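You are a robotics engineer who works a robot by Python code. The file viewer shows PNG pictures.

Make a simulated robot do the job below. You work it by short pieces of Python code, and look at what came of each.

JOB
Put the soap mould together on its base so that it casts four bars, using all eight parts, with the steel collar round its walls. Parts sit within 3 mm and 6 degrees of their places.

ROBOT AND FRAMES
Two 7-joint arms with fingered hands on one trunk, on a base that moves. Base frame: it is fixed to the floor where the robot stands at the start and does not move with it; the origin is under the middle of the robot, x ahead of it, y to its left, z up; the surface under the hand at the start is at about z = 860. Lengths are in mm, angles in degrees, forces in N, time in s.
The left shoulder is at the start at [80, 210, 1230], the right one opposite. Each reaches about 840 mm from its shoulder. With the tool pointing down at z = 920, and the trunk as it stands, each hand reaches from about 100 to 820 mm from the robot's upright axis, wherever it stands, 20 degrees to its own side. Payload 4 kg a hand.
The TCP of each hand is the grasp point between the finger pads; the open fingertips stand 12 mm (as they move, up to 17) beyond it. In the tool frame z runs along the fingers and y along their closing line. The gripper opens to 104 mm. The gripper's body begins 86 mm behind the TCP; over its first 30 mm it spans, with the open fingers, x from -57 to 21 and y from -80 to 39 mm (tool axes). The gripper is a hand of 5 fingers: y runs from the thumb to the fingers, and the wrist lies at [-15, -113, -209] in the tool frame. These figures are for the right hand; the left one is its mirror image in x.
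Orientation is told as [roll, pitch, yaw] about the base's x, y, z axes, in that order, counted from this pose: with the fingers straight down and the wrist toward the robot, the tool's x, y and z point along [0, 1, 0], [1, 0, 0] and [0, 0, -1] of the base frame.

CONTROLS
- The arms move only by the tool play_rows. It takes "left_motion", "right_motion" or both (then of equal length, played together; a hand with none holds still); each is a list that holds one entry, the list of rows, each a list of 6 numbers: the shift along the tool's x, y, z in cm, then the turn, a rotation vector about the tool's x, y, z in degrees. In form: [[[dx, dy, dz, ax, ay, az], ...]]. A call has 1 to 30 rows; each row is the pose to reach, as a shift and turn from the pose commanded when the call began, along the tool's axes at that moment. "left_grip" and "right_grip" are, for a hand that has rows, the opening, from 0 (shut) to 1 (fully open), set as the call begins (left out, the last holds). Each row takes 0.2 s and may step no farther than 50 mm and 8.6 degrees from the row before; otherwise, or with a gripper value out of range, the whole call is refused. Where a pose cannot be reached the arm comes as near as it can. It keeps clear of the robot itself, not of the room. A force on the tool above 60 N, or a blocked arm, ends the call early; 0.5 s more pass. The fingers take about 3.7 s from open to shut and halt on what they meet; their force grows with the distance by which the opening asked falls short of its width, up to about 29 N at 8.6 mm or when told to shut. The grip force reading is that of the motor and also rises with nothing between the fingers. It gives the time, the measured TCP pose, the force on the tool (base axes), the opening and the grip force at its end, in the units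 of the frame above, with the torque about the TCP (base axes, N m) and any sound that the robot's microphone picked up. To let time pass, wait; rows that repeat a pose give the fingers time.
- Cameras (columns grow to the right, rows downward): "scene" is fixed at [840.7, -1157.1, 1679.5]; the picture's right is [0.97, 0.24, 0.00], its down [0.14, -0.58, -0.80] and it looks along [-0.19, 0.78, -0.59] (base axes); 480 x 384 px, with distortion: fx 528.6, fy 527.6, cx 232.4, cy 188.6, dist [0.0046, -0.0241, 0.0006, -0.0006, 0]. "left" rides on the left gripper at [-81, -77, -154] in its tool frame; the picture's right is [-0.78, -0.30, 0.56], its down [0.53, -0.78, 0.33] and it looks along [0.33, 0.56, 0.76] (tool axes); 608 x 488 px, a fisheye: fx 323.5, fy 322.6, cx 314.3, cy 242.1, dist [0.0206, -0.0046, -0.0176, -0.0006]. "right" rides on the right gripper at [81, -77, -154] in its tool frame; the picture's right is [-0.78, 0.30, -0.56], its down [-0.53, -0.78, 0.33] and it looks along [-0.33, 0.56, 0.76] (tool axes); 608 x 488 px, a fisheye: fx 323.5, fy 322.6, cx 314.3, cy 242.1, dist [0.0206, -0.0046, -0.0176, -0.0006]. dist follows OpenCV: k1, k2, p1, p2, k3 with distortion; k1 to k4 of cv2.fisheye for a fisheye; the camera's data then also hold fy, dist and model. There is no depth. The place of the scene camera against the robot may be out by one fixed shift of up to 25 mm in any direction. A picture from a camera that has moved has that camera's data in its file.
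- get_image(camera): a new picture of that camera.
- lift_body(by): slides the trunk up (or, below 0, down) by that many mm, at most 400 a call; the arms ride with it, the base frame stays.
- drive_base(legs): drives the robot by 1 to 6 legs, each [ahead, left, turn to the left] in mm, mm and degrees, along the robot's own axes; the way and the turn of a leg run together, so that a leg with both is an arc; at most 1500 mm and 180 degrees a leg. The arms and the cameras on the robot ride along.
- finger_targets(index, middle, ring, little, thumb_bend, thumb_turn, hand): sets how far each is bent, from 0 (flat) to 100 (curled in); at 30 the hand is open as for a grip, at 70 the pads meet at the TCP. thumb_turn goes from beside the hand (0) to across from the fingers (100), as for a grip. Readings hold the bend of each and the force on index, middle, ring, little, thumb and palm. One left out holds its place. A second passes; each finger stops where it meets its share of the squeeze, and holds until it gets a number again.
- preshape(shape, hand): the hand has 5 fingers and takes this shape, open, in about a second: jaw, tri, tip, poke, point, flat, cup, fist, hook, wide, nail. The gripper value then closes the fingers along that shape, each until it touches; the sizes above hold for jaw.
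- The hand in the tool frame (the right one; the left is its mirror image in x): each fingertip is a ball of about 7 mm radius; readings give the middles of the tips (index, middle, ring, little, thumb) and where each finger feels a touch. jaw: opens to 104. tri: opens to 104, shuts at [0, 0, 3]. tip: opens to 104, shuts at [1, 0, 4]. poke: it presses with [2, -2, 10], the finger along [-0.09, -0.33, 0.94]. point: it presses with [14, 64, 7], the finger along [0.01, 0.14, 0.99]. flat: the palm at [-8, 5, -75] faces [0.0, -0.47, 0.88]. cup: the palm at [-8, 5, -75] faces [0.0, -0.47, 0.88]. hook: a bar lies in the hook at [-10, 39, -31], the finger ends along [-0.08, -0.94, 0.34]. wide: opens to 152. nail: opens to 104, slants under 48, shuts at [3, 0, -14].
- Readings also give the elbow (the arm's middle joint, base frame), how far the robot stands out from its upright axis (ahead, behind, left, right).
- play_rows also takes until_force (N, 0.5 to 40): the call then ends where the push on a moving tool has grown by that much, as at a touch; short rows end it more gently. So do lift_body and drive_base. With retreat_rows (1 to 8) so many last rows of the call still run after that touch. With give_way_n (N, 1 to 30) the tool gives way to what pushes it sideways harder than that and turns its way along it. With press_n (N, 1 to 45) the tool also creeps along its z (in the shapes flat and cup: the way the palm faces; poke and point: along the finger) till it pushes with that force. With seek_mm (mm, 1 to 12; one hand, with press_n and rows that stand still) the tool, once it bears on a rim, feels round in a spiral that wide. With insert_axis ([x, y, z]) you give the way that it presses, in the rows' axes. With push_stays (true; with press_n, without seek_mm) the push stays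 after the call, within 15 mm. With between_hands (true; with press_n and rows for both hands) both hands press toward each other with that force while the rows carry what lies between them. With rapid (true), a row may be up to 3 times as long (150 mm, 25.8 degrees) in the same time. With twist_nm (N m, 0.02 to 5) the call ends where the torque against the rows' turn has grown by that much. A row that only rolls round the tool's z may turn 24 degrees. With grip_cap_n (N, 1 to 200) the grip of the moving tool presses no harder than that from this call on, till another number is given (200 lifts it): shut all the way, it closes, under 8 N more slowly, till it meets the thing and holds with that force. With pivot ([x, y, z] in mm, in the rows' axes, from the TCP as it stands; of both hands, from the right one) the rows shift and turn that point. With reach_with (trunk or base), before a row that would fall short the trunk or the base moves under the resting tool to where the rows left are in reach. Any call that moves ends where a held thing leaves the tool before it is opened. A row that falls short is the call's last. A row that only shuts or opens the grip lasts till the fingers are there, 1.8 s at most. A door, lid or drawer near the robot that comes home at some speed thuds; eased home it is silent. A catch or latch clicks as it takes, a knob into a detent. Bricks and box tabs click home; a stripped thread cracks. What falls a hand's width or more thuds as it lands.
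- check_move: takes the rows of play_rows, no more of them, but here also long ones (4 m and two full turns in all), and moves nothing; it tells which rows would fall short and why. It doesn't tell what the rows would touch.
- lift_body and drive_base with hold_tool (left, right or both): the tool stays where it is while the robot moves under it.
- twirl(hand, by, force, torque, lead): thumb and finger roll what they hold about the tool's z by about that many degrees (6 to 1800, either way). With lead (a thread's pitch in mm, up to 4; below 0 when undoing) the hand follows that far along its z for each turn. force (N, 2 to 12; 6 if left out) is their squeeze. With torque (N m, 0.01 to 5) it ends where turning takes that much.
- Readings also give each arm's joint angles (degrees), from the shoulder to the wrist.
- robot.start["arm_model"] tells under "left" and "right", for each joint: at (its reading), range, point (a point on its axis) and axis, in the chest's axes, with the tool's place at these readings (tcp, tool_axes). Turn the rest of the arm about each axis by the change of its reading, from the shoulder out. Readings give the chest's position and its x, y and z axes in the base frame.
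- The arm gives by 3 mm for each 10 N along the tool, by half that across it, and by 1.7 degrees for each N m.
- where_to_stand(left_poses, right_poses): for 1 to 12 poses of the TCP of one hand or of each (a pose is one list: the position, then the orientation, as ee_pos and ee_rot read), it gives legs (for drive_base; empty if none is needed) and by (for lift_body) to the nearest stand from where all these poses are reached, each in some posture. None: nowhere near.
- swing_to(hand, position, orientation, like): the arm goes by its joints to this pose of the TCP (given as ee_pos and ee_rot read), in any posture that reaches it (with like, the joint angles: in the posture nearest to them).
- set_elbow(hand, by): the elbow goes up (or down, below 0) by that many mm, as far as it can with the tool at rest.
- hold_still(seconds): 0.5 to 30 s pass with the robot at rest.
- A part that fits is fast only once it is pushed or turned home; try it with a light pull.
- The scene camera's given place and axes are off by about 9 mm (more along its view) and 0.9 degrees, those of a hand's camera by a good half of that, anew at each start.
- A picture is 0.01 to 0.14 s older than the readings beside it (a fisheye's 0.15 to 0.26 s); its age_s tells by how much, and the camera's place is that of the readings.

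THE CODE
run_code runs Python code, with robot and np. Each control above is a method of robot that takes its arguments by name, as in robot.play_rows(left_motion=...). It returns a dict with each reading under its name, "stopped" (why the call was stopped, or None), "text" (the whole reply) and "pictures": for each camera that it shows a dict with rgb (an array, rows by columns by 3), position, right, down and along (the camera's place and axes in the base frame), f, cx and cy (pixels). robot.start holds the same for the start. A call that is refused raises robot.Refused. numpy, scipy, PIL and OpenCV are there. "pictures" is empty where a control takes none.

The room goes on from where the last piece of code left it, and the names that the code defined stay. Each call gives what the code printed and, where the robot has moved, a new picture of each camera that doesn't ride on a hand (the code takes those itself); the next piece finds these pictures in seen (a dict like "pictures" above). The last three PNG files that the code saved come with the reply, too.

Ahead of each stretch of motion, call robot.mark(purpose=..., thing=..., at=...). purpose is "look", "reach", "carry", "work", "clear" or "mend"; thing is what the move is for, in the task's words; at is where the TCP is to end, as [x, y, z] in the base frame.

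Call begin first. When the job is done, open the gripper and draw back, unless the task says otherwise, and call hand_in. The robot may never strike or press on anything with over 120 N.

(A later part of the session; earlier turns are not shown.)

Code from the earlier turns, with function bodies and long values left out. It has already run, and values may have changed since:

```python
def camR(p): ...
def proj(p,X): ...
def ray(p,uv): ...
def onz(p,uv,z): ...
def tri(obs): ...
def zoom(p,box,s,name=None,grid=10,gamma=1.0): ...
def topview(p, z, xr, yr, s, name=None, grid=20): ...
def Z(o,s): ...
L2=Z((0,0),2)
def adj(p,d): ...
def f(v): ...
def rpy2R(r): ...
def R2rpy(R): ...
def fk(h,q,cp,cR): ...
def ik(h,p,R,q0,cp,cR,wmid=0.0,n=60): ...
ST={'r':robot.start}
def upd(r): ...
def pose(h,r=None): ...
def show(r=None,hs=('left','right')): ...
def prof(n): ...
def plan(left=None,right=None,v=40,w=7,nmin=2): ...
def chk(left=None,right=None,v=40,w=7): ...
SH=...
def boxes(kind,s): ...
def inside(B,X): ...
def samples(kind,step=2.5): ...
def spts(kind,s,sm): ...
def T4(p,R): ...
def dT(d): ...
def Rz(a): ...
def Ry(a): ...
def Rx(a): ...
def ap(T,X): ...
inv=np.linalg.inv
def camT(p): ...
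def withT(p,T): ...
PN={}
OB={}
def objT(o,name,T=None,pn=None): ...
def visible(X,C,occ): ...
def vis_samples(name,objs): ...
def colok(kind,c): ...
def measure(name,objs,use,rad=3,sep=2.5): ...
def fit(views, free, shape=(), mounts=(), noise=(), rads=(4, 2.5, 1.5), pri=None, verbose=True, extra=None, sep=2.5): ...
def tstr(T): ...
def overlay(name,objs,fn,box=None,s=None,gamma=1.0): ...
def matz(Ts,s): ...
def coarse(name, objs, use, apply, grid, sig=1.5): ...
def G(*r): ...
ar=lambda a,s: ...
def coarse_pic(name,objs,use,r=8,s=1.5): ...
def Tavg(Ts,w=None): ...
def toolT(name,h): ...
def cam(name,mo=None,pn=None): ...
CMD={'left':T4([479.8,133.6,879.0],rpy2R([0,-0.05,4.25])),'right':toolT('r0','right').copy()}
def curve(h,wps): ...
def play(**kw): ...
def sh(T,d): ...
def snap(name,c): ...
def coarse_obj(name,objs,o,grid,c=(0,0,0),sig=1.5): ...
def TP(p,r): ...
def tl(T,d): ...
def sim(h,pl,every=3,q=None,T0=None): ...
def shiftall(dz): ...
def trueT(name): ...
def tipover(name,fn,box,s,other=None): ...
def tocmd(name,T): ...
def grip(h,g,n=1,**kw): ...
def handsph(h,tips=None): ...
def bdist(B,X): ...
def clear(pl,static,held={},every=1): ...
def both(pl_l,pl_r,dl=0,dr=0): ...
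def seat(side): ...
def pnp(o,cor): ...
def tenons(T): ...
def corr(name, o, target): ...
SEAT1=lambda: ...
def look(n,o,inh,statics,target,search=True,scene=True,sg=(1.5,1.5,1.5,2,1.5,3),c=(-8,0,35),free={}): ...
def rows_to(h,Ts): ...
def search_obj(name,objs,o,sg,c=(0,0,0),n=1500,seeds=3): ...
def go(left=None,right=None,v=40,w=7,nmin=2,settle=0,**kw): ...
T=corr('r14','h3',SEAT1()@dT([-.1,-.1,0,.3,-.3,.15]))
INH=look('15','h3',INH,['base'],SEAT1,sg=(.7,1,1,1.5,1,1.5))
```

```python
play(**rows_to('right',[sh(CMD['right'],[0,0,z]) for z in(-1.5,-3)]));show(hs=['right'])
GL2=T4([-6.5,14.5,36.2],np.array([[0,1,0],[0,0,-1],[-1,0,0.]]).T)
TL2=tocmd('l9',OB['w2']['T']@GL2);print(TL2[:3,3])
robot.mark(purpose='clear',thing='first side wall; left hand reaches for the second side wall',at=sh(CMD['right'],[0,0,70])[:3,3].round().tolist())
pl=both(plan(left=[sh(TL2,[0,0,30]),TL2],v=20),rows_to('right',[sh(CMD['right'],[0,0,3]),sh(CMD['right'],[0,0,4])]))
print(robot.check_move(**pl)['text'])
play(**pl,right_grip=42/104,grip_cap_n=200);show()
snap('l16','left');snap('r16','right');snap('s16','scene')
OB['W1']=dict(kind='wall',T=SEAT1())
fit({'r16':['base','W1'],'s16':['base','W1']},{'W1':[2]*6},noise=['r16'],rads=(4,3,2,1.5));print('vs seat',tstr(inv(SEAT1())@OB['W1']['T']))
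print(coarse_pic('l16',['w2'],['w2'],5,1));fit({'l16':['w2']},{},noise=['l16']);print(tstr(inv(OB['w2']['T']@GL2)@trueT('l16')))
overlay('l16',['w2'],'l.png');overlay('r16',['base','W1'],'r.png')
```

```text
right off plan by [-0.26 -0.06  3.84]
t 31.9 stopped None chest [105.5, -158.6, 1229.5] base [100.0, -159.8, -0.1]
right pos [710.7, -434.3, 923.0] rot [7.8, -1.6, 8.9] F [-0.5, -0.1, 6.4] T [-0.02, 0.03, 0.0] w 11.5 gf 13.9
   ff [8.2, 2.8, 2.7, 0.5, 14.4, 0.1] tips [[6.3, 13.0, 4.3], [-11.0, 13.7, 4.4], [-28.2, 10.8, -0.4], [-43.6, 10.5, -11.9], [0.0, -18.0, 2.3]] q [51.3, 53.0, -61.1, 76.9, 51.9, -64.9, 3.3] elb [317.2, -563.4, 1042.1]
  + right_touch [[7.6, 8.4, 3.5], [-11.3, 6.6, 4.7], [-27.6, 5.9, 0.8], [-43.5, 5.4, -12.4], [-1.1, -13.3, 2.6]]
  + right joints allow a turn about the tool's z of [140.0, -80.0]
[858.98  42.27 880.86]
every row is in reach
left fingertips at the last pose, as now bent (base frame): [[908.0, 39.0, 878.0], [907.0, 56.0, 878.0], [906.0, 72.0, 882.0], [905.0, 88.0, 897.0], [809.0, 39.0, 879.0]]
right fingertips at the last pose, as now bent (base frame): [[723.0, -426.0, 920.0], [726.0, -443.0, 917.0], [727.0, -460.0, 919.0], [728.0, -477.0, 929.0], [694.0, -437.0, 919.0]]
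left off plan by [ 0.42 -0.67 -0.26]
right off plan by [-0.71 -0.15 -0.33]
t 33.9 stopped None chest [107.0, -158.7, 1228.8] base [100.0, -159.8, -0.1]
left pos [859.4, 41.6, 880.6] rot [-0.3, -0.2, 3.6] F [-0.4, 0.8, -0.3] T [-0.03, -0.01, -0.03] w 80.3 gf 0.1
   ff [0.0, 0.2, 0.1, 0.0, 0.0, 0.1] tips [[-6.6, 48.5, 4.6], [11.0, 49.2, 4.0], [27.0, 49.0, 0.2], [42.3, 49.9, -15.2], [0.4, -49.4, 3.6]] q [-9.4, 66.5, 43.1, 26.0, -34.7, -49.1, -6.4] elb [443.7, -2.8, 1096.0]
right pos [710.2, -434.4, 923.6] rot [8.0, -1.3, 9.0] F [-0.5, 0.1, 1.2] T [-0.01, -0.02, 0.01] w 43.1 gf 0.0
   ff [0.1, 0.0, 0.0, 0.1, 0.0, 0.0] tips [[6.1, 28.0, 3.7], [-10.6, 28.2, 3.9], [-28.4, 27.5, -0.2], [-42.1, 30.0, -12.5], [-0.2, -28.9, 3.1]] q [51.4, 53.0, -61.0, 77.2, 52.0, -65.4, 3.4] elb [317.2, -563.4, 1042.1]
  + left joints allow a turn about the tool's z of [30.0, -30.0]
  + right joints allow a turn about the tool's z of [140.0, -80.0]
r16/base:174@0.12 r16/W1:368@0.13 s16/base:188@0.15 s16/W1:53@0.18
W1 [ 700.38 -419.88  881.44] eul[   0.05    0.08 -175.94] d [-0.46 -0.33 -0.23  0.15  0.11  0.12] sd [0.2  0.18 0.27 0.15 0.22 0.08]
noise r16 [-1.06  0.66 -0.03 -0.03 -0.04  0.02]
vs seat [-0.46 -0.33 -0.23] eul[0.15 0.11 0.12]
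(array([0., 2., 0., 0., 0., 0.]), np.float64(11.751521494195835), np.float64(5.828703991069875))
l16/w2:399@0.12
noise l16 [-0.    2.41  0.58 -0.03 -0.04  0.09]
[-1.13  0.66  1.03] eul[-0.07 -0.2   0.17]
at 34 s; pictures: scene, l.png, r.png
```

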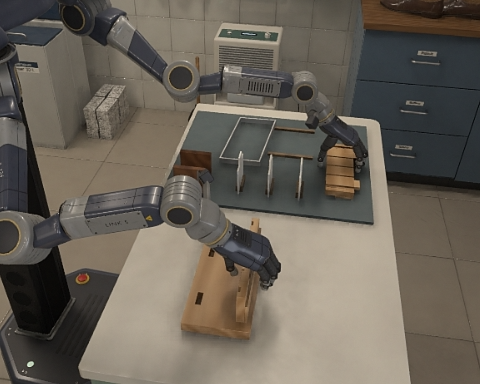

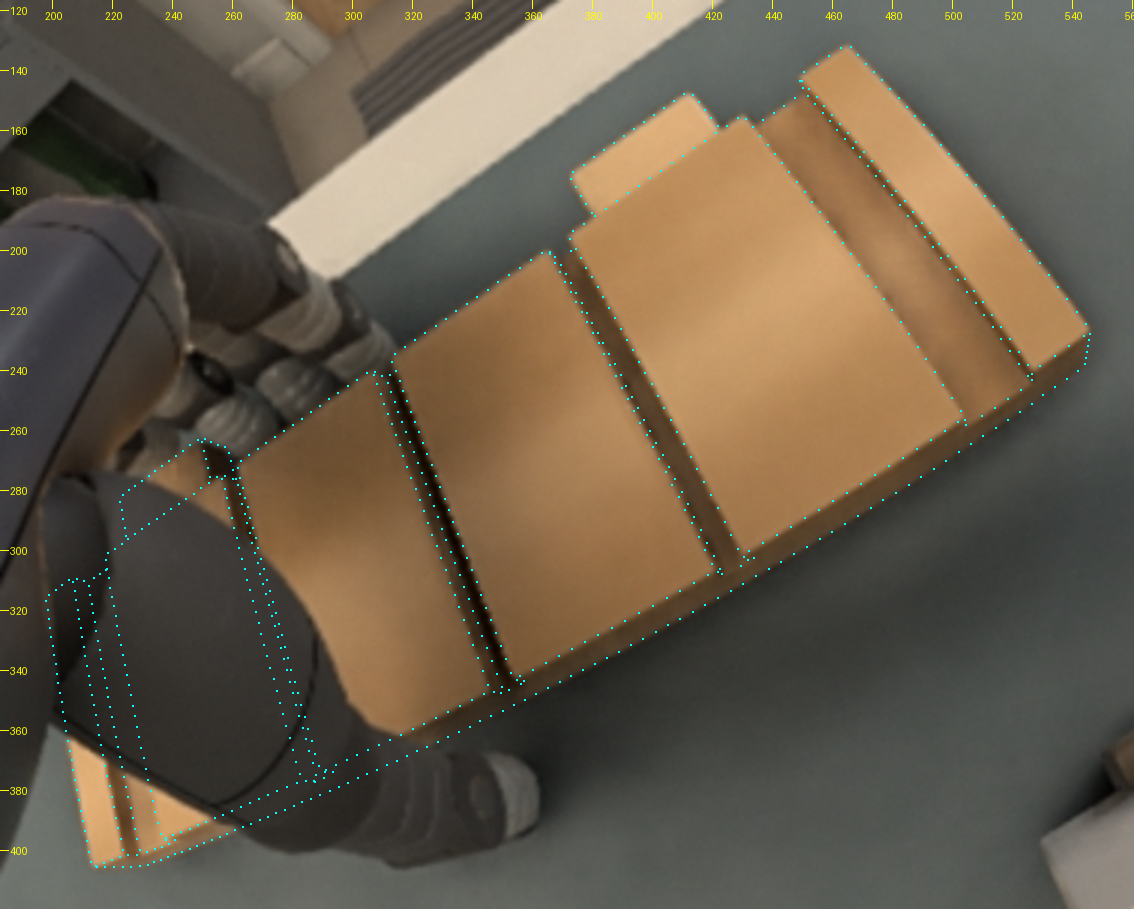

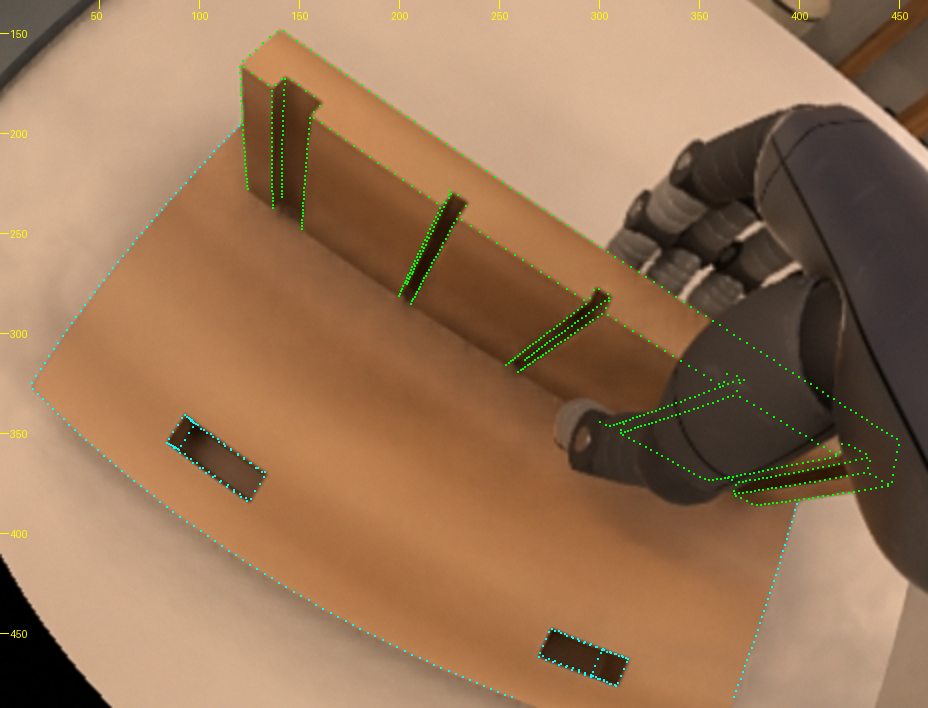

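```python
robot.mark(purpose='reach',thing='second side wall of the mould',at=TL2[:3,3].round().tolist())
pl=both(rows_to('left',[sh(CMD['left'],[0,1,1])]*6),plan(right=[sh(CMD['right'],[0,0,75])],v=20))
play(**pl,left_grip=0);show()
snap('l17','left')
OB['w2L']=dict(kind='wall',hand='left',T=inv(trueT('l16'))@OB['w2']['T'])
search_obj('l17',['w2L'],'w2L',[1.5,1.5,1.5,1,2,1],(-8,0,35),600,2);fit({'l17':['w2L']},{'w2L':[5]*6})
overlay('l17',['w2L'],'l.png')
HL=TP([700,-150,1115],[0,6,3])
G2=T4([-10,-22,40],np.array([[0,1,0],[1,0,0],[0,0,-1.]]).T)
HR=HL@OB['w2L']['T']@G2;print(HR[:3,3],R2rpy(HR[:3,:3]))
A4=['base','col','e1','e2','d1','d2','d3','W1']
pl=plan(left=[sh(CMD['left'],[-2,0,110]),([770,-30,1110],[0,3,3]),HL],right=[([680,-400,1100],[4,-25,7]),tl(HR,[0,0,-62])],v=30,w=6)
clear(pl,A4,{'left':'w2L'});sim('left',pl);sim('right',pl,2);print(robot.check_move(**pl)['text'])
```

```text
left off plan by [-0.95 -0.46  1.88]
right off plan by [ 0.61  0.87 -0.67]
t 35.5 stopped None chest [107.5, -157.7, 1230.1] base [100.0, -159.8, -0.1]
left pos [858.1, 42.7, 883.7] rot [-0.2, 0.0, 3.3] F [0.0, 0.2, 0.9] T [0.0, 0.04, -0.06] w 57.6 gf 29.4
   ff [16.3, 8.1, 3.9, 0.0, 29.2, 0.0] tips [[-6.3, 39.7, 3.6], [10.9, 39.4, 4.2], [26.9, 39.6, -0.4], [43.2, 39.8, -11.7], [-0.5, -38.1, 2.8]] q [-9.4, 66.5, 43.2, 26.5, -34.5, -49.7, -6.9] elb [443.7, -2.8, 1096.0]
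right pos [711.4, -433.4, 998.2] rot [8.0, -1.4, 9.0] F [-0.1, 0.7, 0.3] T [0.0, -0.02, 0.02] w 43.1 gf 0.1
   ff [0.1, 0.1, 0.0, 0.1, 0.0, 0.1] tips [[6.1, 28.0, 3.7], [-10.6, 28.2, 3.9], [-28.4, 27.5, -0.2], [-42.1, 30.0, -12.5], [-0.2, -28.9, 3.1]] q [50.2, 61.3, -57.2, 80.5, 56.2, -73.9, 7.9] elb [335.5, -575.1, 1074.1]
  + left_touch [[-5.9, 35.7, 4.2], [11.4, 36.2, 3.9], [26.5, 35.1, 0.9], None, [-1.4, -33.7, 2.8]]
  + left joints allow a turn about the tool's z of [30.0, -30.0]
  + right joints allow a turn about the tool's z of [140.0, -90.0]
l17/w2L:384@0.11
w2L [-14.16  36.01  -5.4 ] eul[ -0.23  89.97 -91.37] d [-0.    0.25  0.01  0.12 -0.65 -0.56] sd [0.12 0.05 0.06 0.05 0.15 0.08]
[ 698.02 -187.22 1110.68] [  3.54 -84.02   0.82]
0: L[859.  43. 889.] R[ 709. -432. 1005.] hands 350 | left-d3 65 | right-W1 45 | w2L-d3 61
1: L[858.  43. 908.] R[ 704. -425. 1019.] hands 343 | left-d3 81 | right-W1 58 | w2L-d3 61
2: L[855.  41. 933.] R[ 698. -414. 1035.] hands 332 | left-d3 84 | right-W1 72 | w2L-d3 59
3: L[851.  38. 959.] R[ 692. -401. 1049.] hands 318 | left-d3 84 | right-W1 84 | w2L-d3 56
4: L[845.  33. 984.] R[ 687. -387. 1061.] hands 301 | left-d3 86 | right-W1 94 | w2L-d3 51
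5: L[ 837.   26. 1008.] R[ 682. -371. 1071.] hands 282 | left-d3 91 | right-W1 102 | w2L-d3 54
6: L[ 826.   17. 1031.] R[ 677. -355. 1080.] hands 261 | left-d3 100 | right-W1 109 | w2L-d3 66
7: L[ 814.    7. 1051.] R[ 672. -339. 1087.] hands 238 | left-d3 105 | right-W1 114 | w2L-d3 81
8: L[ 799.   -7. 1068.] R[ 667. -322. 1093.] hands 212 | left-d3 113 | right-W1 119 | w2L-d3 95
9: L[ 784.  -24. 1082.] R[ 662. -304. 1099.] hands 184 | left-d3 120 | right-W1 123 | w2L-d3 106
10: L[ 769.  -43. 1093.] R[ 658. -286. 1103.] hands 156 | left-d3 125 | right-w2L 122 | w2L-d3 117
11: L[ 755.  -63. 1101.] R[ 653. -267. 1107.] hands 129 | left-d3 128 | right-w2L 87 | w2L-d3 124
12: L[ 740.  -84. 1107.] R[ 649. -249. 1110.] hands 106 | left-d3 130 | right-w2L 56 | w2L-d3 128
13: L[ 726. -106. 1111.] R[ 645. -229. 1113.] hands 91 | left-d3 134 | right-w2L 41 | w2L-d3 132
14: L[ 713. -128. 1114.] R[ 641. -211. 1115.] hands 57 | left-d3 138 | right-w2L 33 | w2L-d3 136
15: L[ 703. -144. 1115.] R[ 638. -197. 1117.] hands 28 | left-d3 143 | right-w2L 27 | w2L-d3 139
16: L[ 700. -150. 1115.] R[ 637. -192. 1117.] hands 17 | left-d3 145 | right-w2L 25 | w2L-d2 140
left 2 tcp [855.  41. 933.] q [-12.  69.  43.  33. -35. -57.  -7.] e 0.0 elb [ 449.  -15. 1108.] wr [ 741.   49. 1142.]
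left 5 tcp [ 837.   26. 1008.] q [-17.  72.  42.  44. -36. -70.  -9.] e 0.0 elb [ 449.  -39. 1124.] wr [ 725.   34. 1218.]
left 8 tcp [ 799.   -7. 1068.] q [-24.  74.  40.  55. -39. -82.  -9.] e 0.0 elb [ 440.  -70. 1134.] wr [ 692.    2. 1281.]
left 11 tcp [ 755.  -63. 1101.] q [-32.  75.  38.  63. -42. -91.  -5.] e 0.0 elb [ 420. -107. 1137.] wr [ 654.  -54. 1317.]
left 14 tcp [ 713. -128. 1114.] q [-41.  75.  36.  67. -46. -97.   1.] e 0.0 elb [ 393. -141. 1136.] wr [ 619. -118. 1333.]
left 16 tcp [ 700. -150. 1115.] q [-44.  75.  35.  67. -47. -98.   3.] e 0.0 elb [ 383. -150. 1136.] wr [ 608. -140. 1335.]
right 1 tcp [ 704. -425. 1019.] q [ 53.  59. -57.  87.  53. -72.  10.] e 0.0 elb [ 326. -576. 1068.] wr [ 575. -485. 1210.]
right 3 tcp [ 692. -401. 1049.] q [ 56.  54. -58. 100.  45. -67.  16.] e 0.0 elb [ 304. -571. 1046.] wr [ 528. -458. 1212.]
right 5 tcp [ 682. -371. 1071.] q [ 57.  47. -61. 110.  32. -61.  21.] e 0.0 elb [ 285. -553. 1017.] wr [ 487. -425. 1199.]
right 7 tcp [ 672. -339. 1087.] q [ 57.  36. -65. 118.  15. -54.  25.] e 0.0 elb [ 263. -519.  984.] wr [ 455. -389. 1174.]
right 9 tcp [ 662. -304. 1099.] q [ 56.  23. -69. 121.  -5. -43.  27.] e 0.0 elb [ 232. -467.  951.] wr [ 432. -350. 1142.]
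right 11 tcp [ 653. -267. 1107.] q [ 51.   8. -69. 119. -28. -27.  32.] e 0.0 elb [ 191. -403.  932.] wr [ 418. -309. 1104.]
right 13 tcp [ 645. -229. 1113.] q [ 41.   0. -65. 113. -85. -18.  79.] e 0.0 elb [ 169. -376.  930.] wr [ 414. -266. 1065.]
right 15 tcp [ 638. -197. 1117.] q [  37.    4.  -70.  105. -119.  -31.  111.] e 0.0 elb [ 183. -388.  930.] wr [ 417. -229. 1031.]
right 16 tcp [ 637. -192. 1117.] q [  36.    5.  -71.  103. -120.  -34.  112.] e 0.0 elb [ 189. -392.  931.] wr [ 418. -223. 1026.]
every row is in reach
left fingertips at the last pose, as now bent (base frame): [[739.0, -153.0, 1108.0], [738.0, -136.0, 1108.0], [738.0, -120.0, 1112.0], [738.0, -104.0, 1124.0], [661.0, -152.0, 1117.0]]
right fingertips at the last pose, as now bent (base frame): [[645.0, -186.0, 1143.0], [646.0, -203.0, 1143.0], [643.0, -220.0, 1143.0], [632.0, -235.0, 1147.0], [638.0, -192.0, 1087.0]]
at 36 s; pictures: scene, l.png
```

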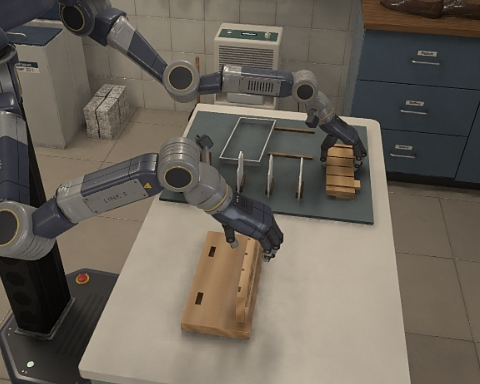

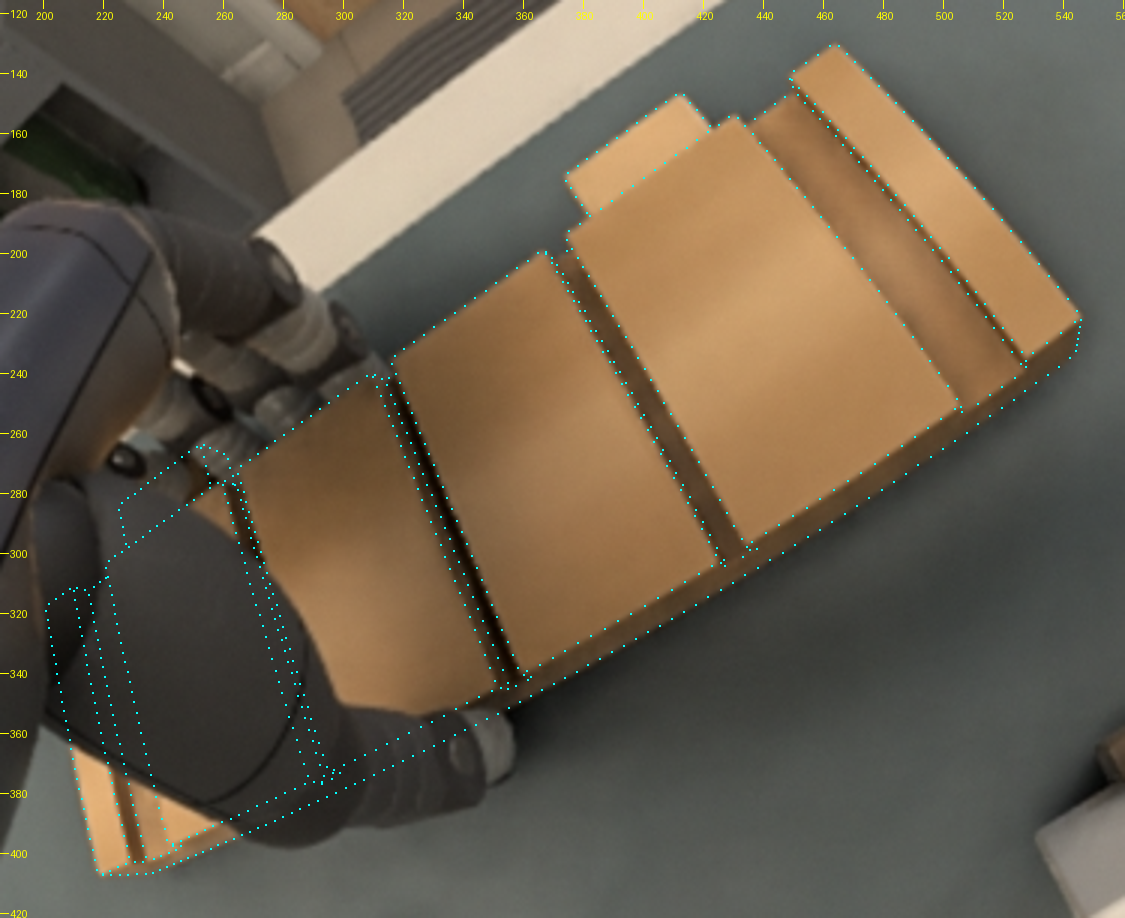

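```python
robot.mark(purpose='carry',thing='second side wall, to the right hand',at=[700,-150,1115])
go(left=[sh(CMD['left'],[-2,0,110]),([770,-30,1110],[0,3,3]),HL],right=[([680,-400,1100],[4,-25,7]),tl(HR,[-6,0,-62])],v=30,w=6,settle=1);show()
snap('l18','left');snap('r18','right');snap('s18','scene')
fit({'l18':['w2L']},{'w2L':[5]*6})
OB['h4']=dict(kind='wall',T=objT('w2L','l18'))
print(coarse_pic('r18',['h4'],['h4'],5,1))
fit({'l18':['h4'],'r18':['h4'],'s18':['h4']},{'h4':[5]*6},noise=['l18','r18'])
overlay('l18',['h4']+A4,'l.png',(0,0,608,488));overlay('r18',['h4'],'r.png',(0,0,608,488))
```

```text
left off plan by [-2.1  1.2  0.8]
right off plan by [1.81 2.81 0.21]
t 39.7 stopped None chest [106.1, -158.6, 1229.8] base [100.0, -159.8, -0.1]
left pos [697.9, -148.8, 1115.8] rot [-0.3, 6.1, 2.8] F [0.3, 0.1, -1.3] T [0.05, -0.01, -0.01] w 56.2 gf 28.7
   ff [16.6, 8.3, 3.9, 0.9, 28.9, 0.0] tips [[-6.3, 39.7, 3.6], [10.9, 39.4, 4.2], [26.4, 40.1, 0.8], [42.2, 36.4, -13.1], [-0.4, -37.7, 3.3]] q [-43.6, 74.7, 34.8, 68.3, -46.8, -98.7, 2.3] elb [380.6, -150.8, 1133.1]
right pos [638.8, -195.1, 1117.3] rot [2.3, -83.7, 2.1] F [0.3, -0.4, 1.2] T [-0.01, -0.01, -0.02] w 43.1 gf 0.1
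   ff [0.1, 0.1, 0.1, 0.0, 0.1, 0.0] tips [[6.1, 28.0, 3.7], [-10.6, 28.2, 3.9], [-28.4, 27.5, -0.2], [-42.1, 30.0, -12.5], [-0.2, -28.9, 3.1]] q [33.6, 4.3, -67.8, 103.4, -120.4, -32.7, 112.2] elb [184.8, -389.9, 931.5]
  + left_touch [[-5.7, 36.7, 3.3], [9.8, 35.5, 4.1], [26.4, 36.0, 1.6], [43.0, 34.8, -7.6], [-0.3, -33.7, 3.7]]
  + left joints allow a turn about the tool's z of [110.0, -70.0]
  + right joints allow a turn about the tool's z of [30.0, -160.0]
l18/w2L:108@0.29
w2L [-16.15  34.04  -7.23] eul[ -0.36  91.06 -91.43] d [ 1.83 -1.94  2.01  0.06  1.08 -0.13] sd [0.57 0.15 0.2  0.14 0.6  0.25]
(array([ 3., -4., -5.,  0.,  0.,  0.]), np.float64(5.242722454532691), np.float64(4.141957008091089))
l18/h4:111@0.59 r18/h4:102@0.75 s18/h4:65@0.75
h4 [ 734.38 -164.27 1120.12] eul[  0.95 -83.16   4.28] d [ 1.04 -0.55 -0.08  0.1  -0.26 -0.63] sd [0.6  0.75 0.77 0.16 0.31 0.15]
noise l18 [-0.63  0.11 -0.64 -0.    0.03 -0.01]
noise r18 [ 0.44 -0.99  0.16  0.02 -0.   -0.03]
at 40 s; pictures: scene, l.png, r.png
```

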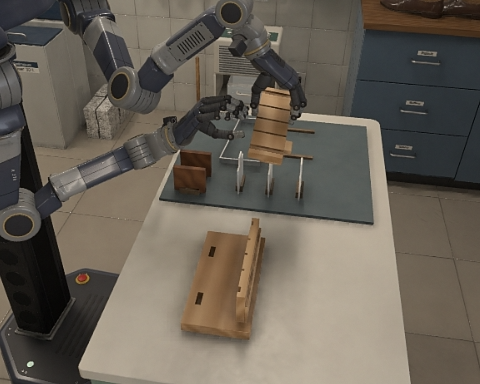

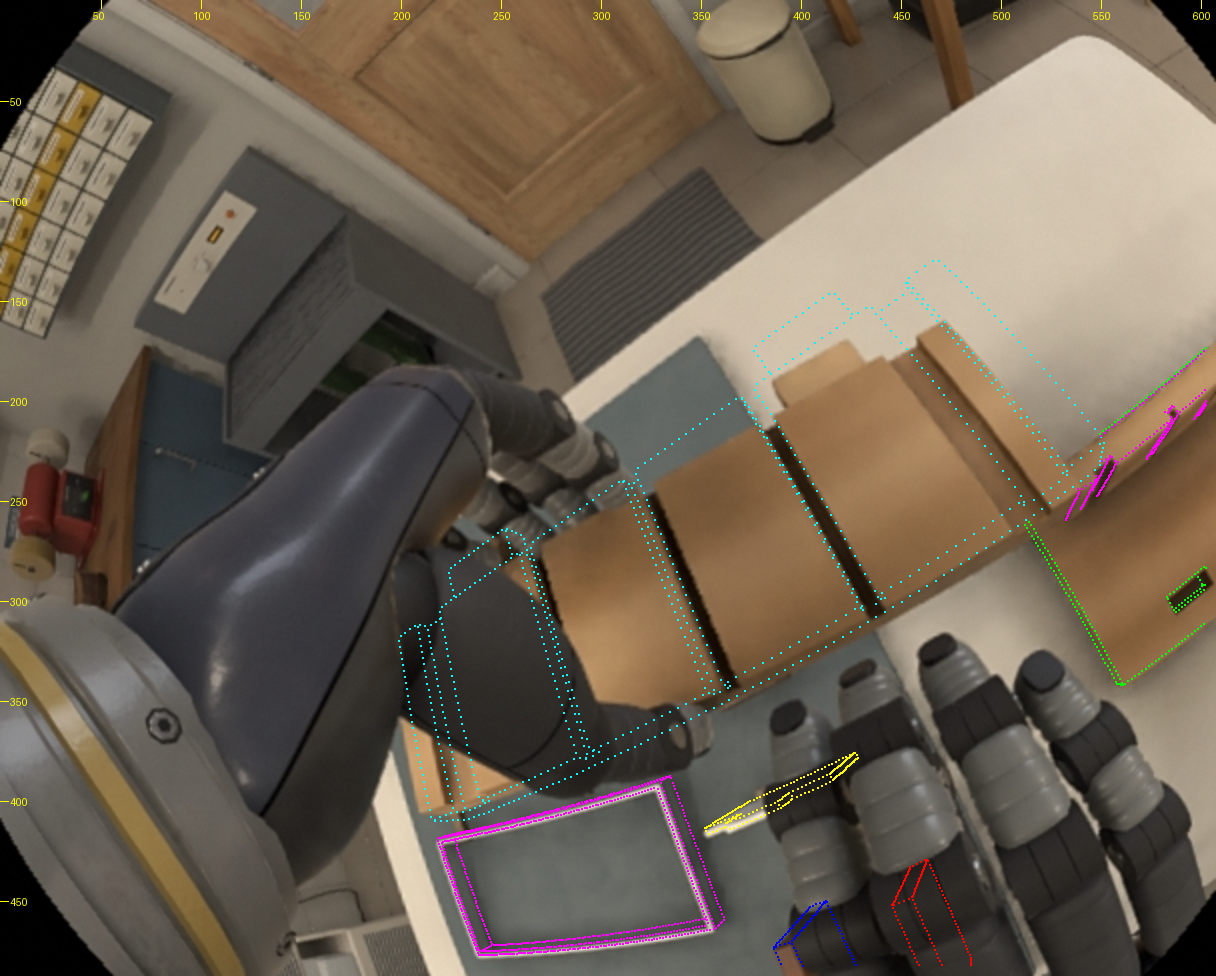

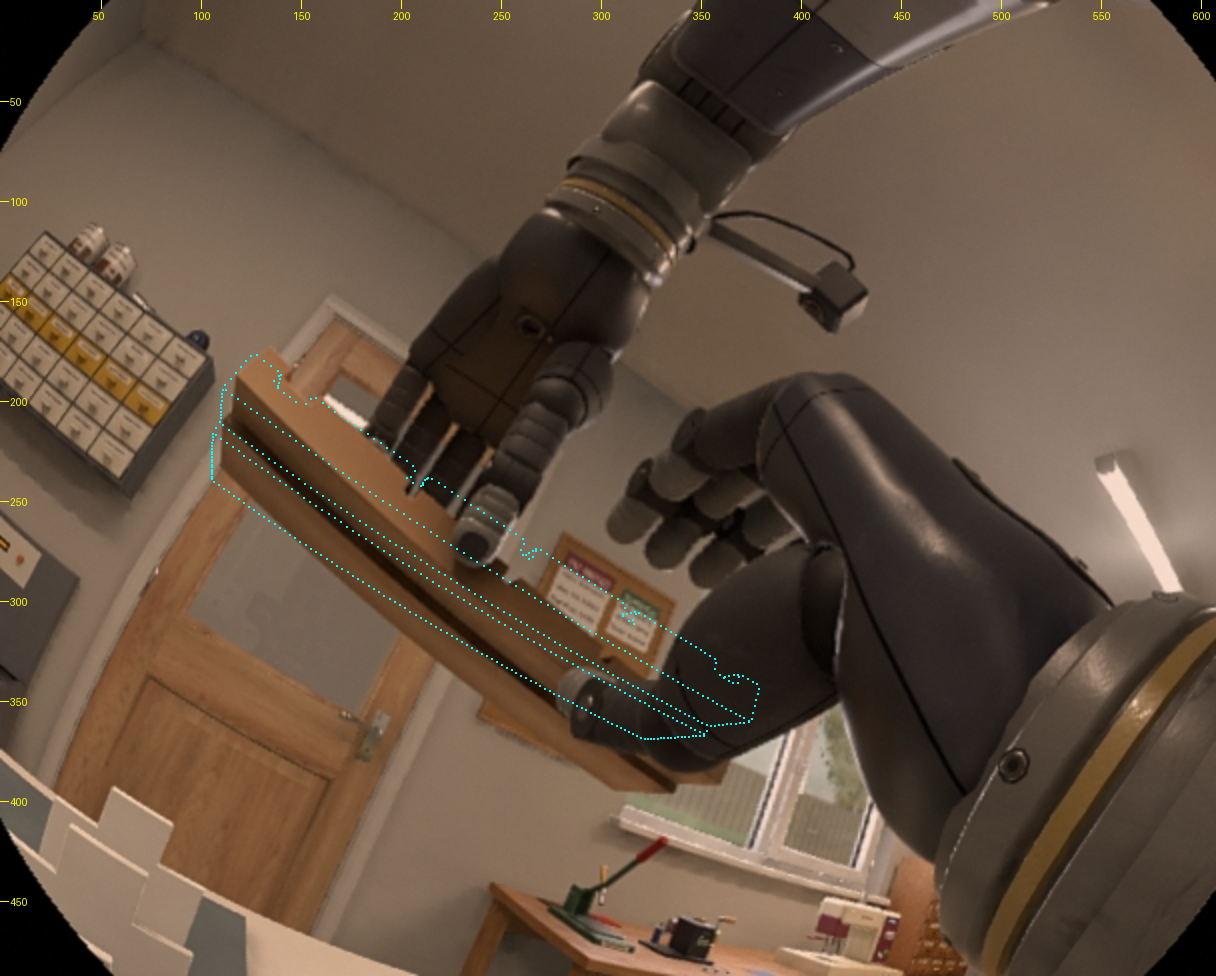

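```python
s=SH;L_=s['L']/2
cor=[('l18',L2(944,321),[0,-L_,0]),('l18',L2(848,341),[-3.3,-81.2,-15]),('l18',L2(772,383),[-3.3,-51.4,-15]),('l18',L2(652,496),[0,0,0]),('l18',L2(733,688),[0,0,70]),('l18',L2(876,611),[0,-43.2,70]),('l18',L2(771,428),[0,-43.2,0]),('r18',L2(270,347),[0,L_,70]),('r18',L2(238,374),[-16,L_,70]),('r18',L2(220,465),[-20,L_,0]),('r18',L2(614,789),[-20,-L_,0])]
PN['l18']=np.zeros(6);PN['r18']=np.zeros(6)
pnp('h4',cor)
print(coarse_pic('r18',['h4'],['h4'],4,1))
fit({'l18':['h4'],'r18':['h4'],'s18':['h4']},{'h4':[5]*6},noise=['l18','r18'],shape=['hl','ld'])
print('in left',tstr(inv(trueT('l18'))@OB['h4']['T']))
print('left touches in wall',ap(inv(OB['h4']['T'])@trueT('l18'),ST['r']['left_touch']))
overlay('l18',['h4'],'l.png');overlay('r18',['h4'],'r.png',gamma=.7)
HR=tocmd('r18',OB['h4']['T']@G2);print(HR[:3,3],tstr(inv(CMD['right'])@HR))
```

```text
[-13.01   1.05  -0.35   0.72   2.09  -9.54] [ 1.5 -0.5  0.9 -0.4  0.6  0.4 -1.6 -3.3  0.1  0.3  2.9 -0.1 -1.1 -3.2 -0.3 -2.9 -2.4 -2.4 -3.6  0.4 -1.3  4.3]
(array([ 1., -2., -4.,  0.,  0.,  0.]), np.float64(10.859219767966371), np.float64(6.242753958509644))
l18/h4:397@0.14 r18/h4:395@0.11 s18/h4:170@0.28
h4 [ 736.11 -164.15 1107.52] eul[ 10.3  -83.     3.05] d [ 1.02 -1.16 -2.83 -0.63 -2.11  0.11] sd [0.55 0.56 0.49 0.11 0.15 0.1 ]
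{'hl': (44.19, 0.24), 'ld': (4.53, 0.11)}
noise l18 [-1.82  0.96 -1.02  0.02 -0.04 -0.01]
noise r18 [ 0.46 -3.21 -0.11  0.03  0.01  0.05]
in left [-14.81  36.24   5.1 ] eul[-10.46  90.83 -91.29]
left touches in wall [[ 0.13  9.28 -0.66]
 [-3.49 24.4   0.14]
 [-4.02 41.16 -0.74]
 [ 1.99 59.18  0.17]
 [-2.55 16.07 69.57]]
[ 695.96 -189.13 1102.3 ] [ 3.87 -8.56 60.44] eul[ 0.64 -0.17 10.05]
at 40 s; pictures: l.png, r.png
```

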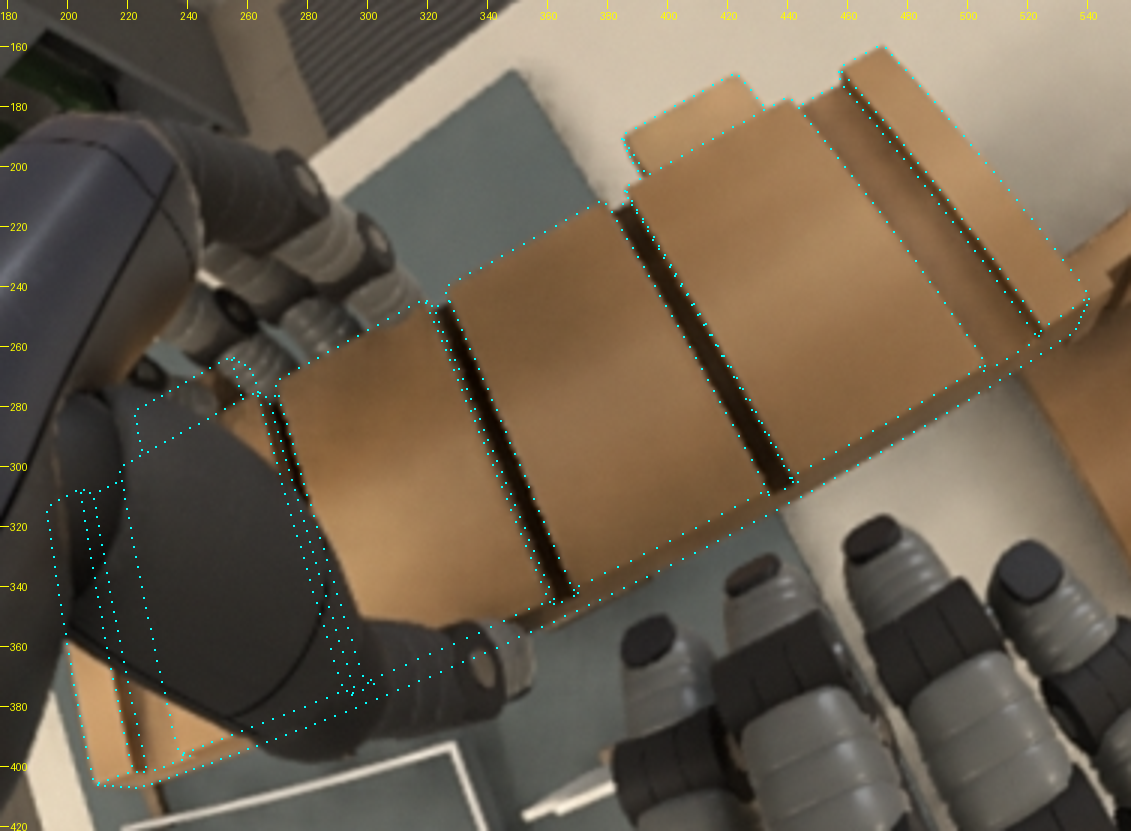

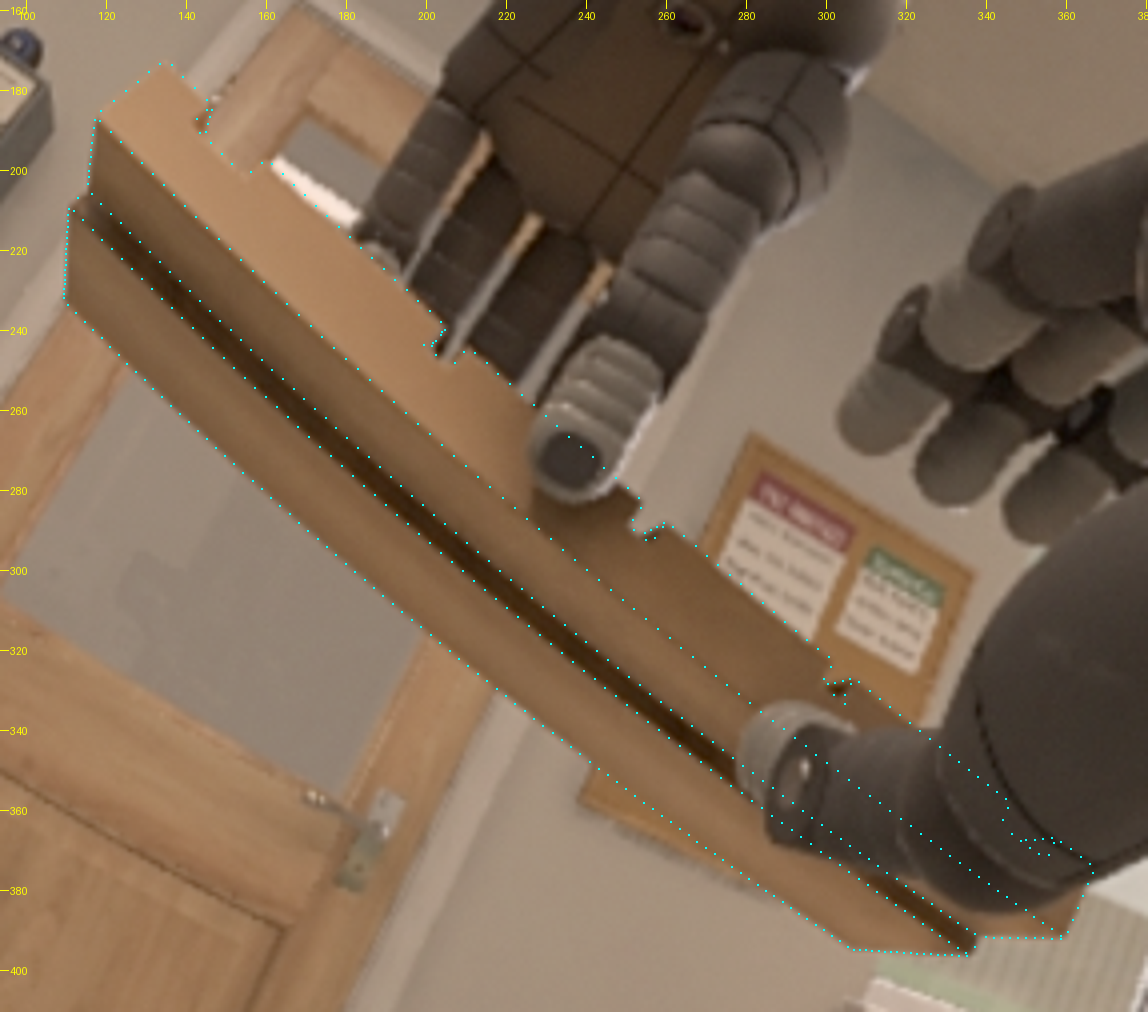

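```python
G2=T4([-10.2,-20,39],np.array([[0,1,0],[1,0,0],[0,0,-1.]]).T)
HR=tocmd('r18',OB['h4']['T']@G2)
robot.mark(purpose='reach',thing='second side wall, held by the left hand',at=HR[:3,3].round().tolist())
a=Tavg([tl(CMD['right'],[0,0,16]),tl(HR,[0,0,-45])],[.25,.75])
rws=rows_to('right',[a,tl(HR,[0,0,-16]),HR])
r1=play(**rws,right_grip=36/104,grip_cap_n=20)
r2=grip('right',0)
show(r1);show(r2)
snap('l19','left');snap('r19','right');snap('s19','scene')
overlay('l19',['h4'],'l.png');overlay('r19',['h4'],'r.png',gamma=.7)
```

```text
right off plan by [ 2.58  0.85 -2.84]
right off plan by [ 1.36  0.75 -2.19]
t 40.7 stopped None chest [106.4, -158.7, 1229.8] base [100.0, -159.8, -0.1]
left pos [697.6, -149.1, 1116.2] rot [-0.3, 6.1, 2.8] F [-0.2, 0.5, -2.7] T [0.02, 0.01, 0.0] w 56.2 gf 28.9
   ff [16.8, 8.4, 3.8, 0.8, 29.0, 0.0] tips [[-6.3, 39.7, 3.6], [10.9, 39.4, 4.2], [26.4, 40.1, 0.8], [42.2, 36.4, -13.1], [-0.4, -37.7, 3.3]] q [-43.7, 74.7, 34.7, 68.5, -46.8, -98.8, 2.3] elb [380.5, -151.7, 1138.1]
right pos [699.4, -186.2, 1099.5] rot [56.3, -77.5, -52.6] F [-0.5, -0.2, -0.6] T [0.0, 0.0, 0.03] w 34.0 gf 0.1
   ff [0.1, 0.0, 0.0, 0.1, 0.0, 0.0] tips [[6.0, 25.3, 4.7], [-10.5, 25.2, 3.6], [-28.8, 25.4, -0.8], [-42.5, 28.2, -12.7], [0.2, -25.4, 2.9]] q [17.1, 22.1, -62.4, 88.7, -101.3, -50.9, 115.5] elb [278.8, -412.4, 950.5]
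  + left_touch [[-6.0, 35.9, 3.6], [10.7, 36.3, 4.5], [27.0, 36.3, 0.2], [42.4, 35.4, -7.2], [0.5, -33.9, 3.6]]
  + right joints allow a turn about the tool's z of [60.0, -170.0]
t 42.1 stopped None chest [106.6, -158.6, 1229.8] base [100.0, -159.8, -0.1]
left pos [699.7, -149.2, 1115.8] rot [-0.1, 6.2, 2.8] F [0.2, 0.1, -0.6] T [0.2, -0.01, -0.06] w 56.2 gf 29.5
   ff [16.9, 8.2, 3.7, 3.2, 28.7, 0.1] tips [[-6.3, 39.7, 3.6], [10.9, 39.4, 4.2], [26.4, 40.1, 0.8], [42.2, 36.4, -13.1], [-0.4, -37.7, 3.3]] q [-43.7, 74.7, 34.6, 68.3, -46.9, -98.8, 2.3] elb [380.0, -151.9, 1134.1]
right pos [698.5, -186.2, 1099.8] rot [54.8, -77.6, -51.3] F [0.3, -0.4, -0.5] T [-0.21, 0.04, 0.03] w 14.2 gf 20.1
   ff [8.4, 3.9, 4.1, 2.2, 19.3, 0.1] tips [[5.4, 13.0, 3.6], [-11.2, 12.9, 3.6], [-27.9, 11.6, 0.5], [-43.2, 11.1, -11.7], [0.9, -16.8, 2.7]] q [17.2, 22.1, -62.4, 88.7, -101.3, -50.6, 115.2] elb [278.8, -412.4, 950.5]
  + left_mean force [-0.21, -0.01, -2.03]
  + left_touch [[-5.4, 35.4, 4.3], [11.4, 36.2, 4.3], [27.0, 34.4, 0.7], [43.0, 34.3, -8.9], [0.3, -34.2, 2.6]]
  + right_mean force [0.02, 0.01, 0.18]
  + right_touch [[5.4, 8.7, 4.0], [-11.5, 8.7, 3.9], [-27.6, 6.4, 0.5], [-42.9, 6.8, -12.7], [0.3, -13.4, 3.3]]
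  + right joints allow a turn about the tool's z of [60.0, -170.0]
at 42 s; pictures: scene, l.png, r.png
```

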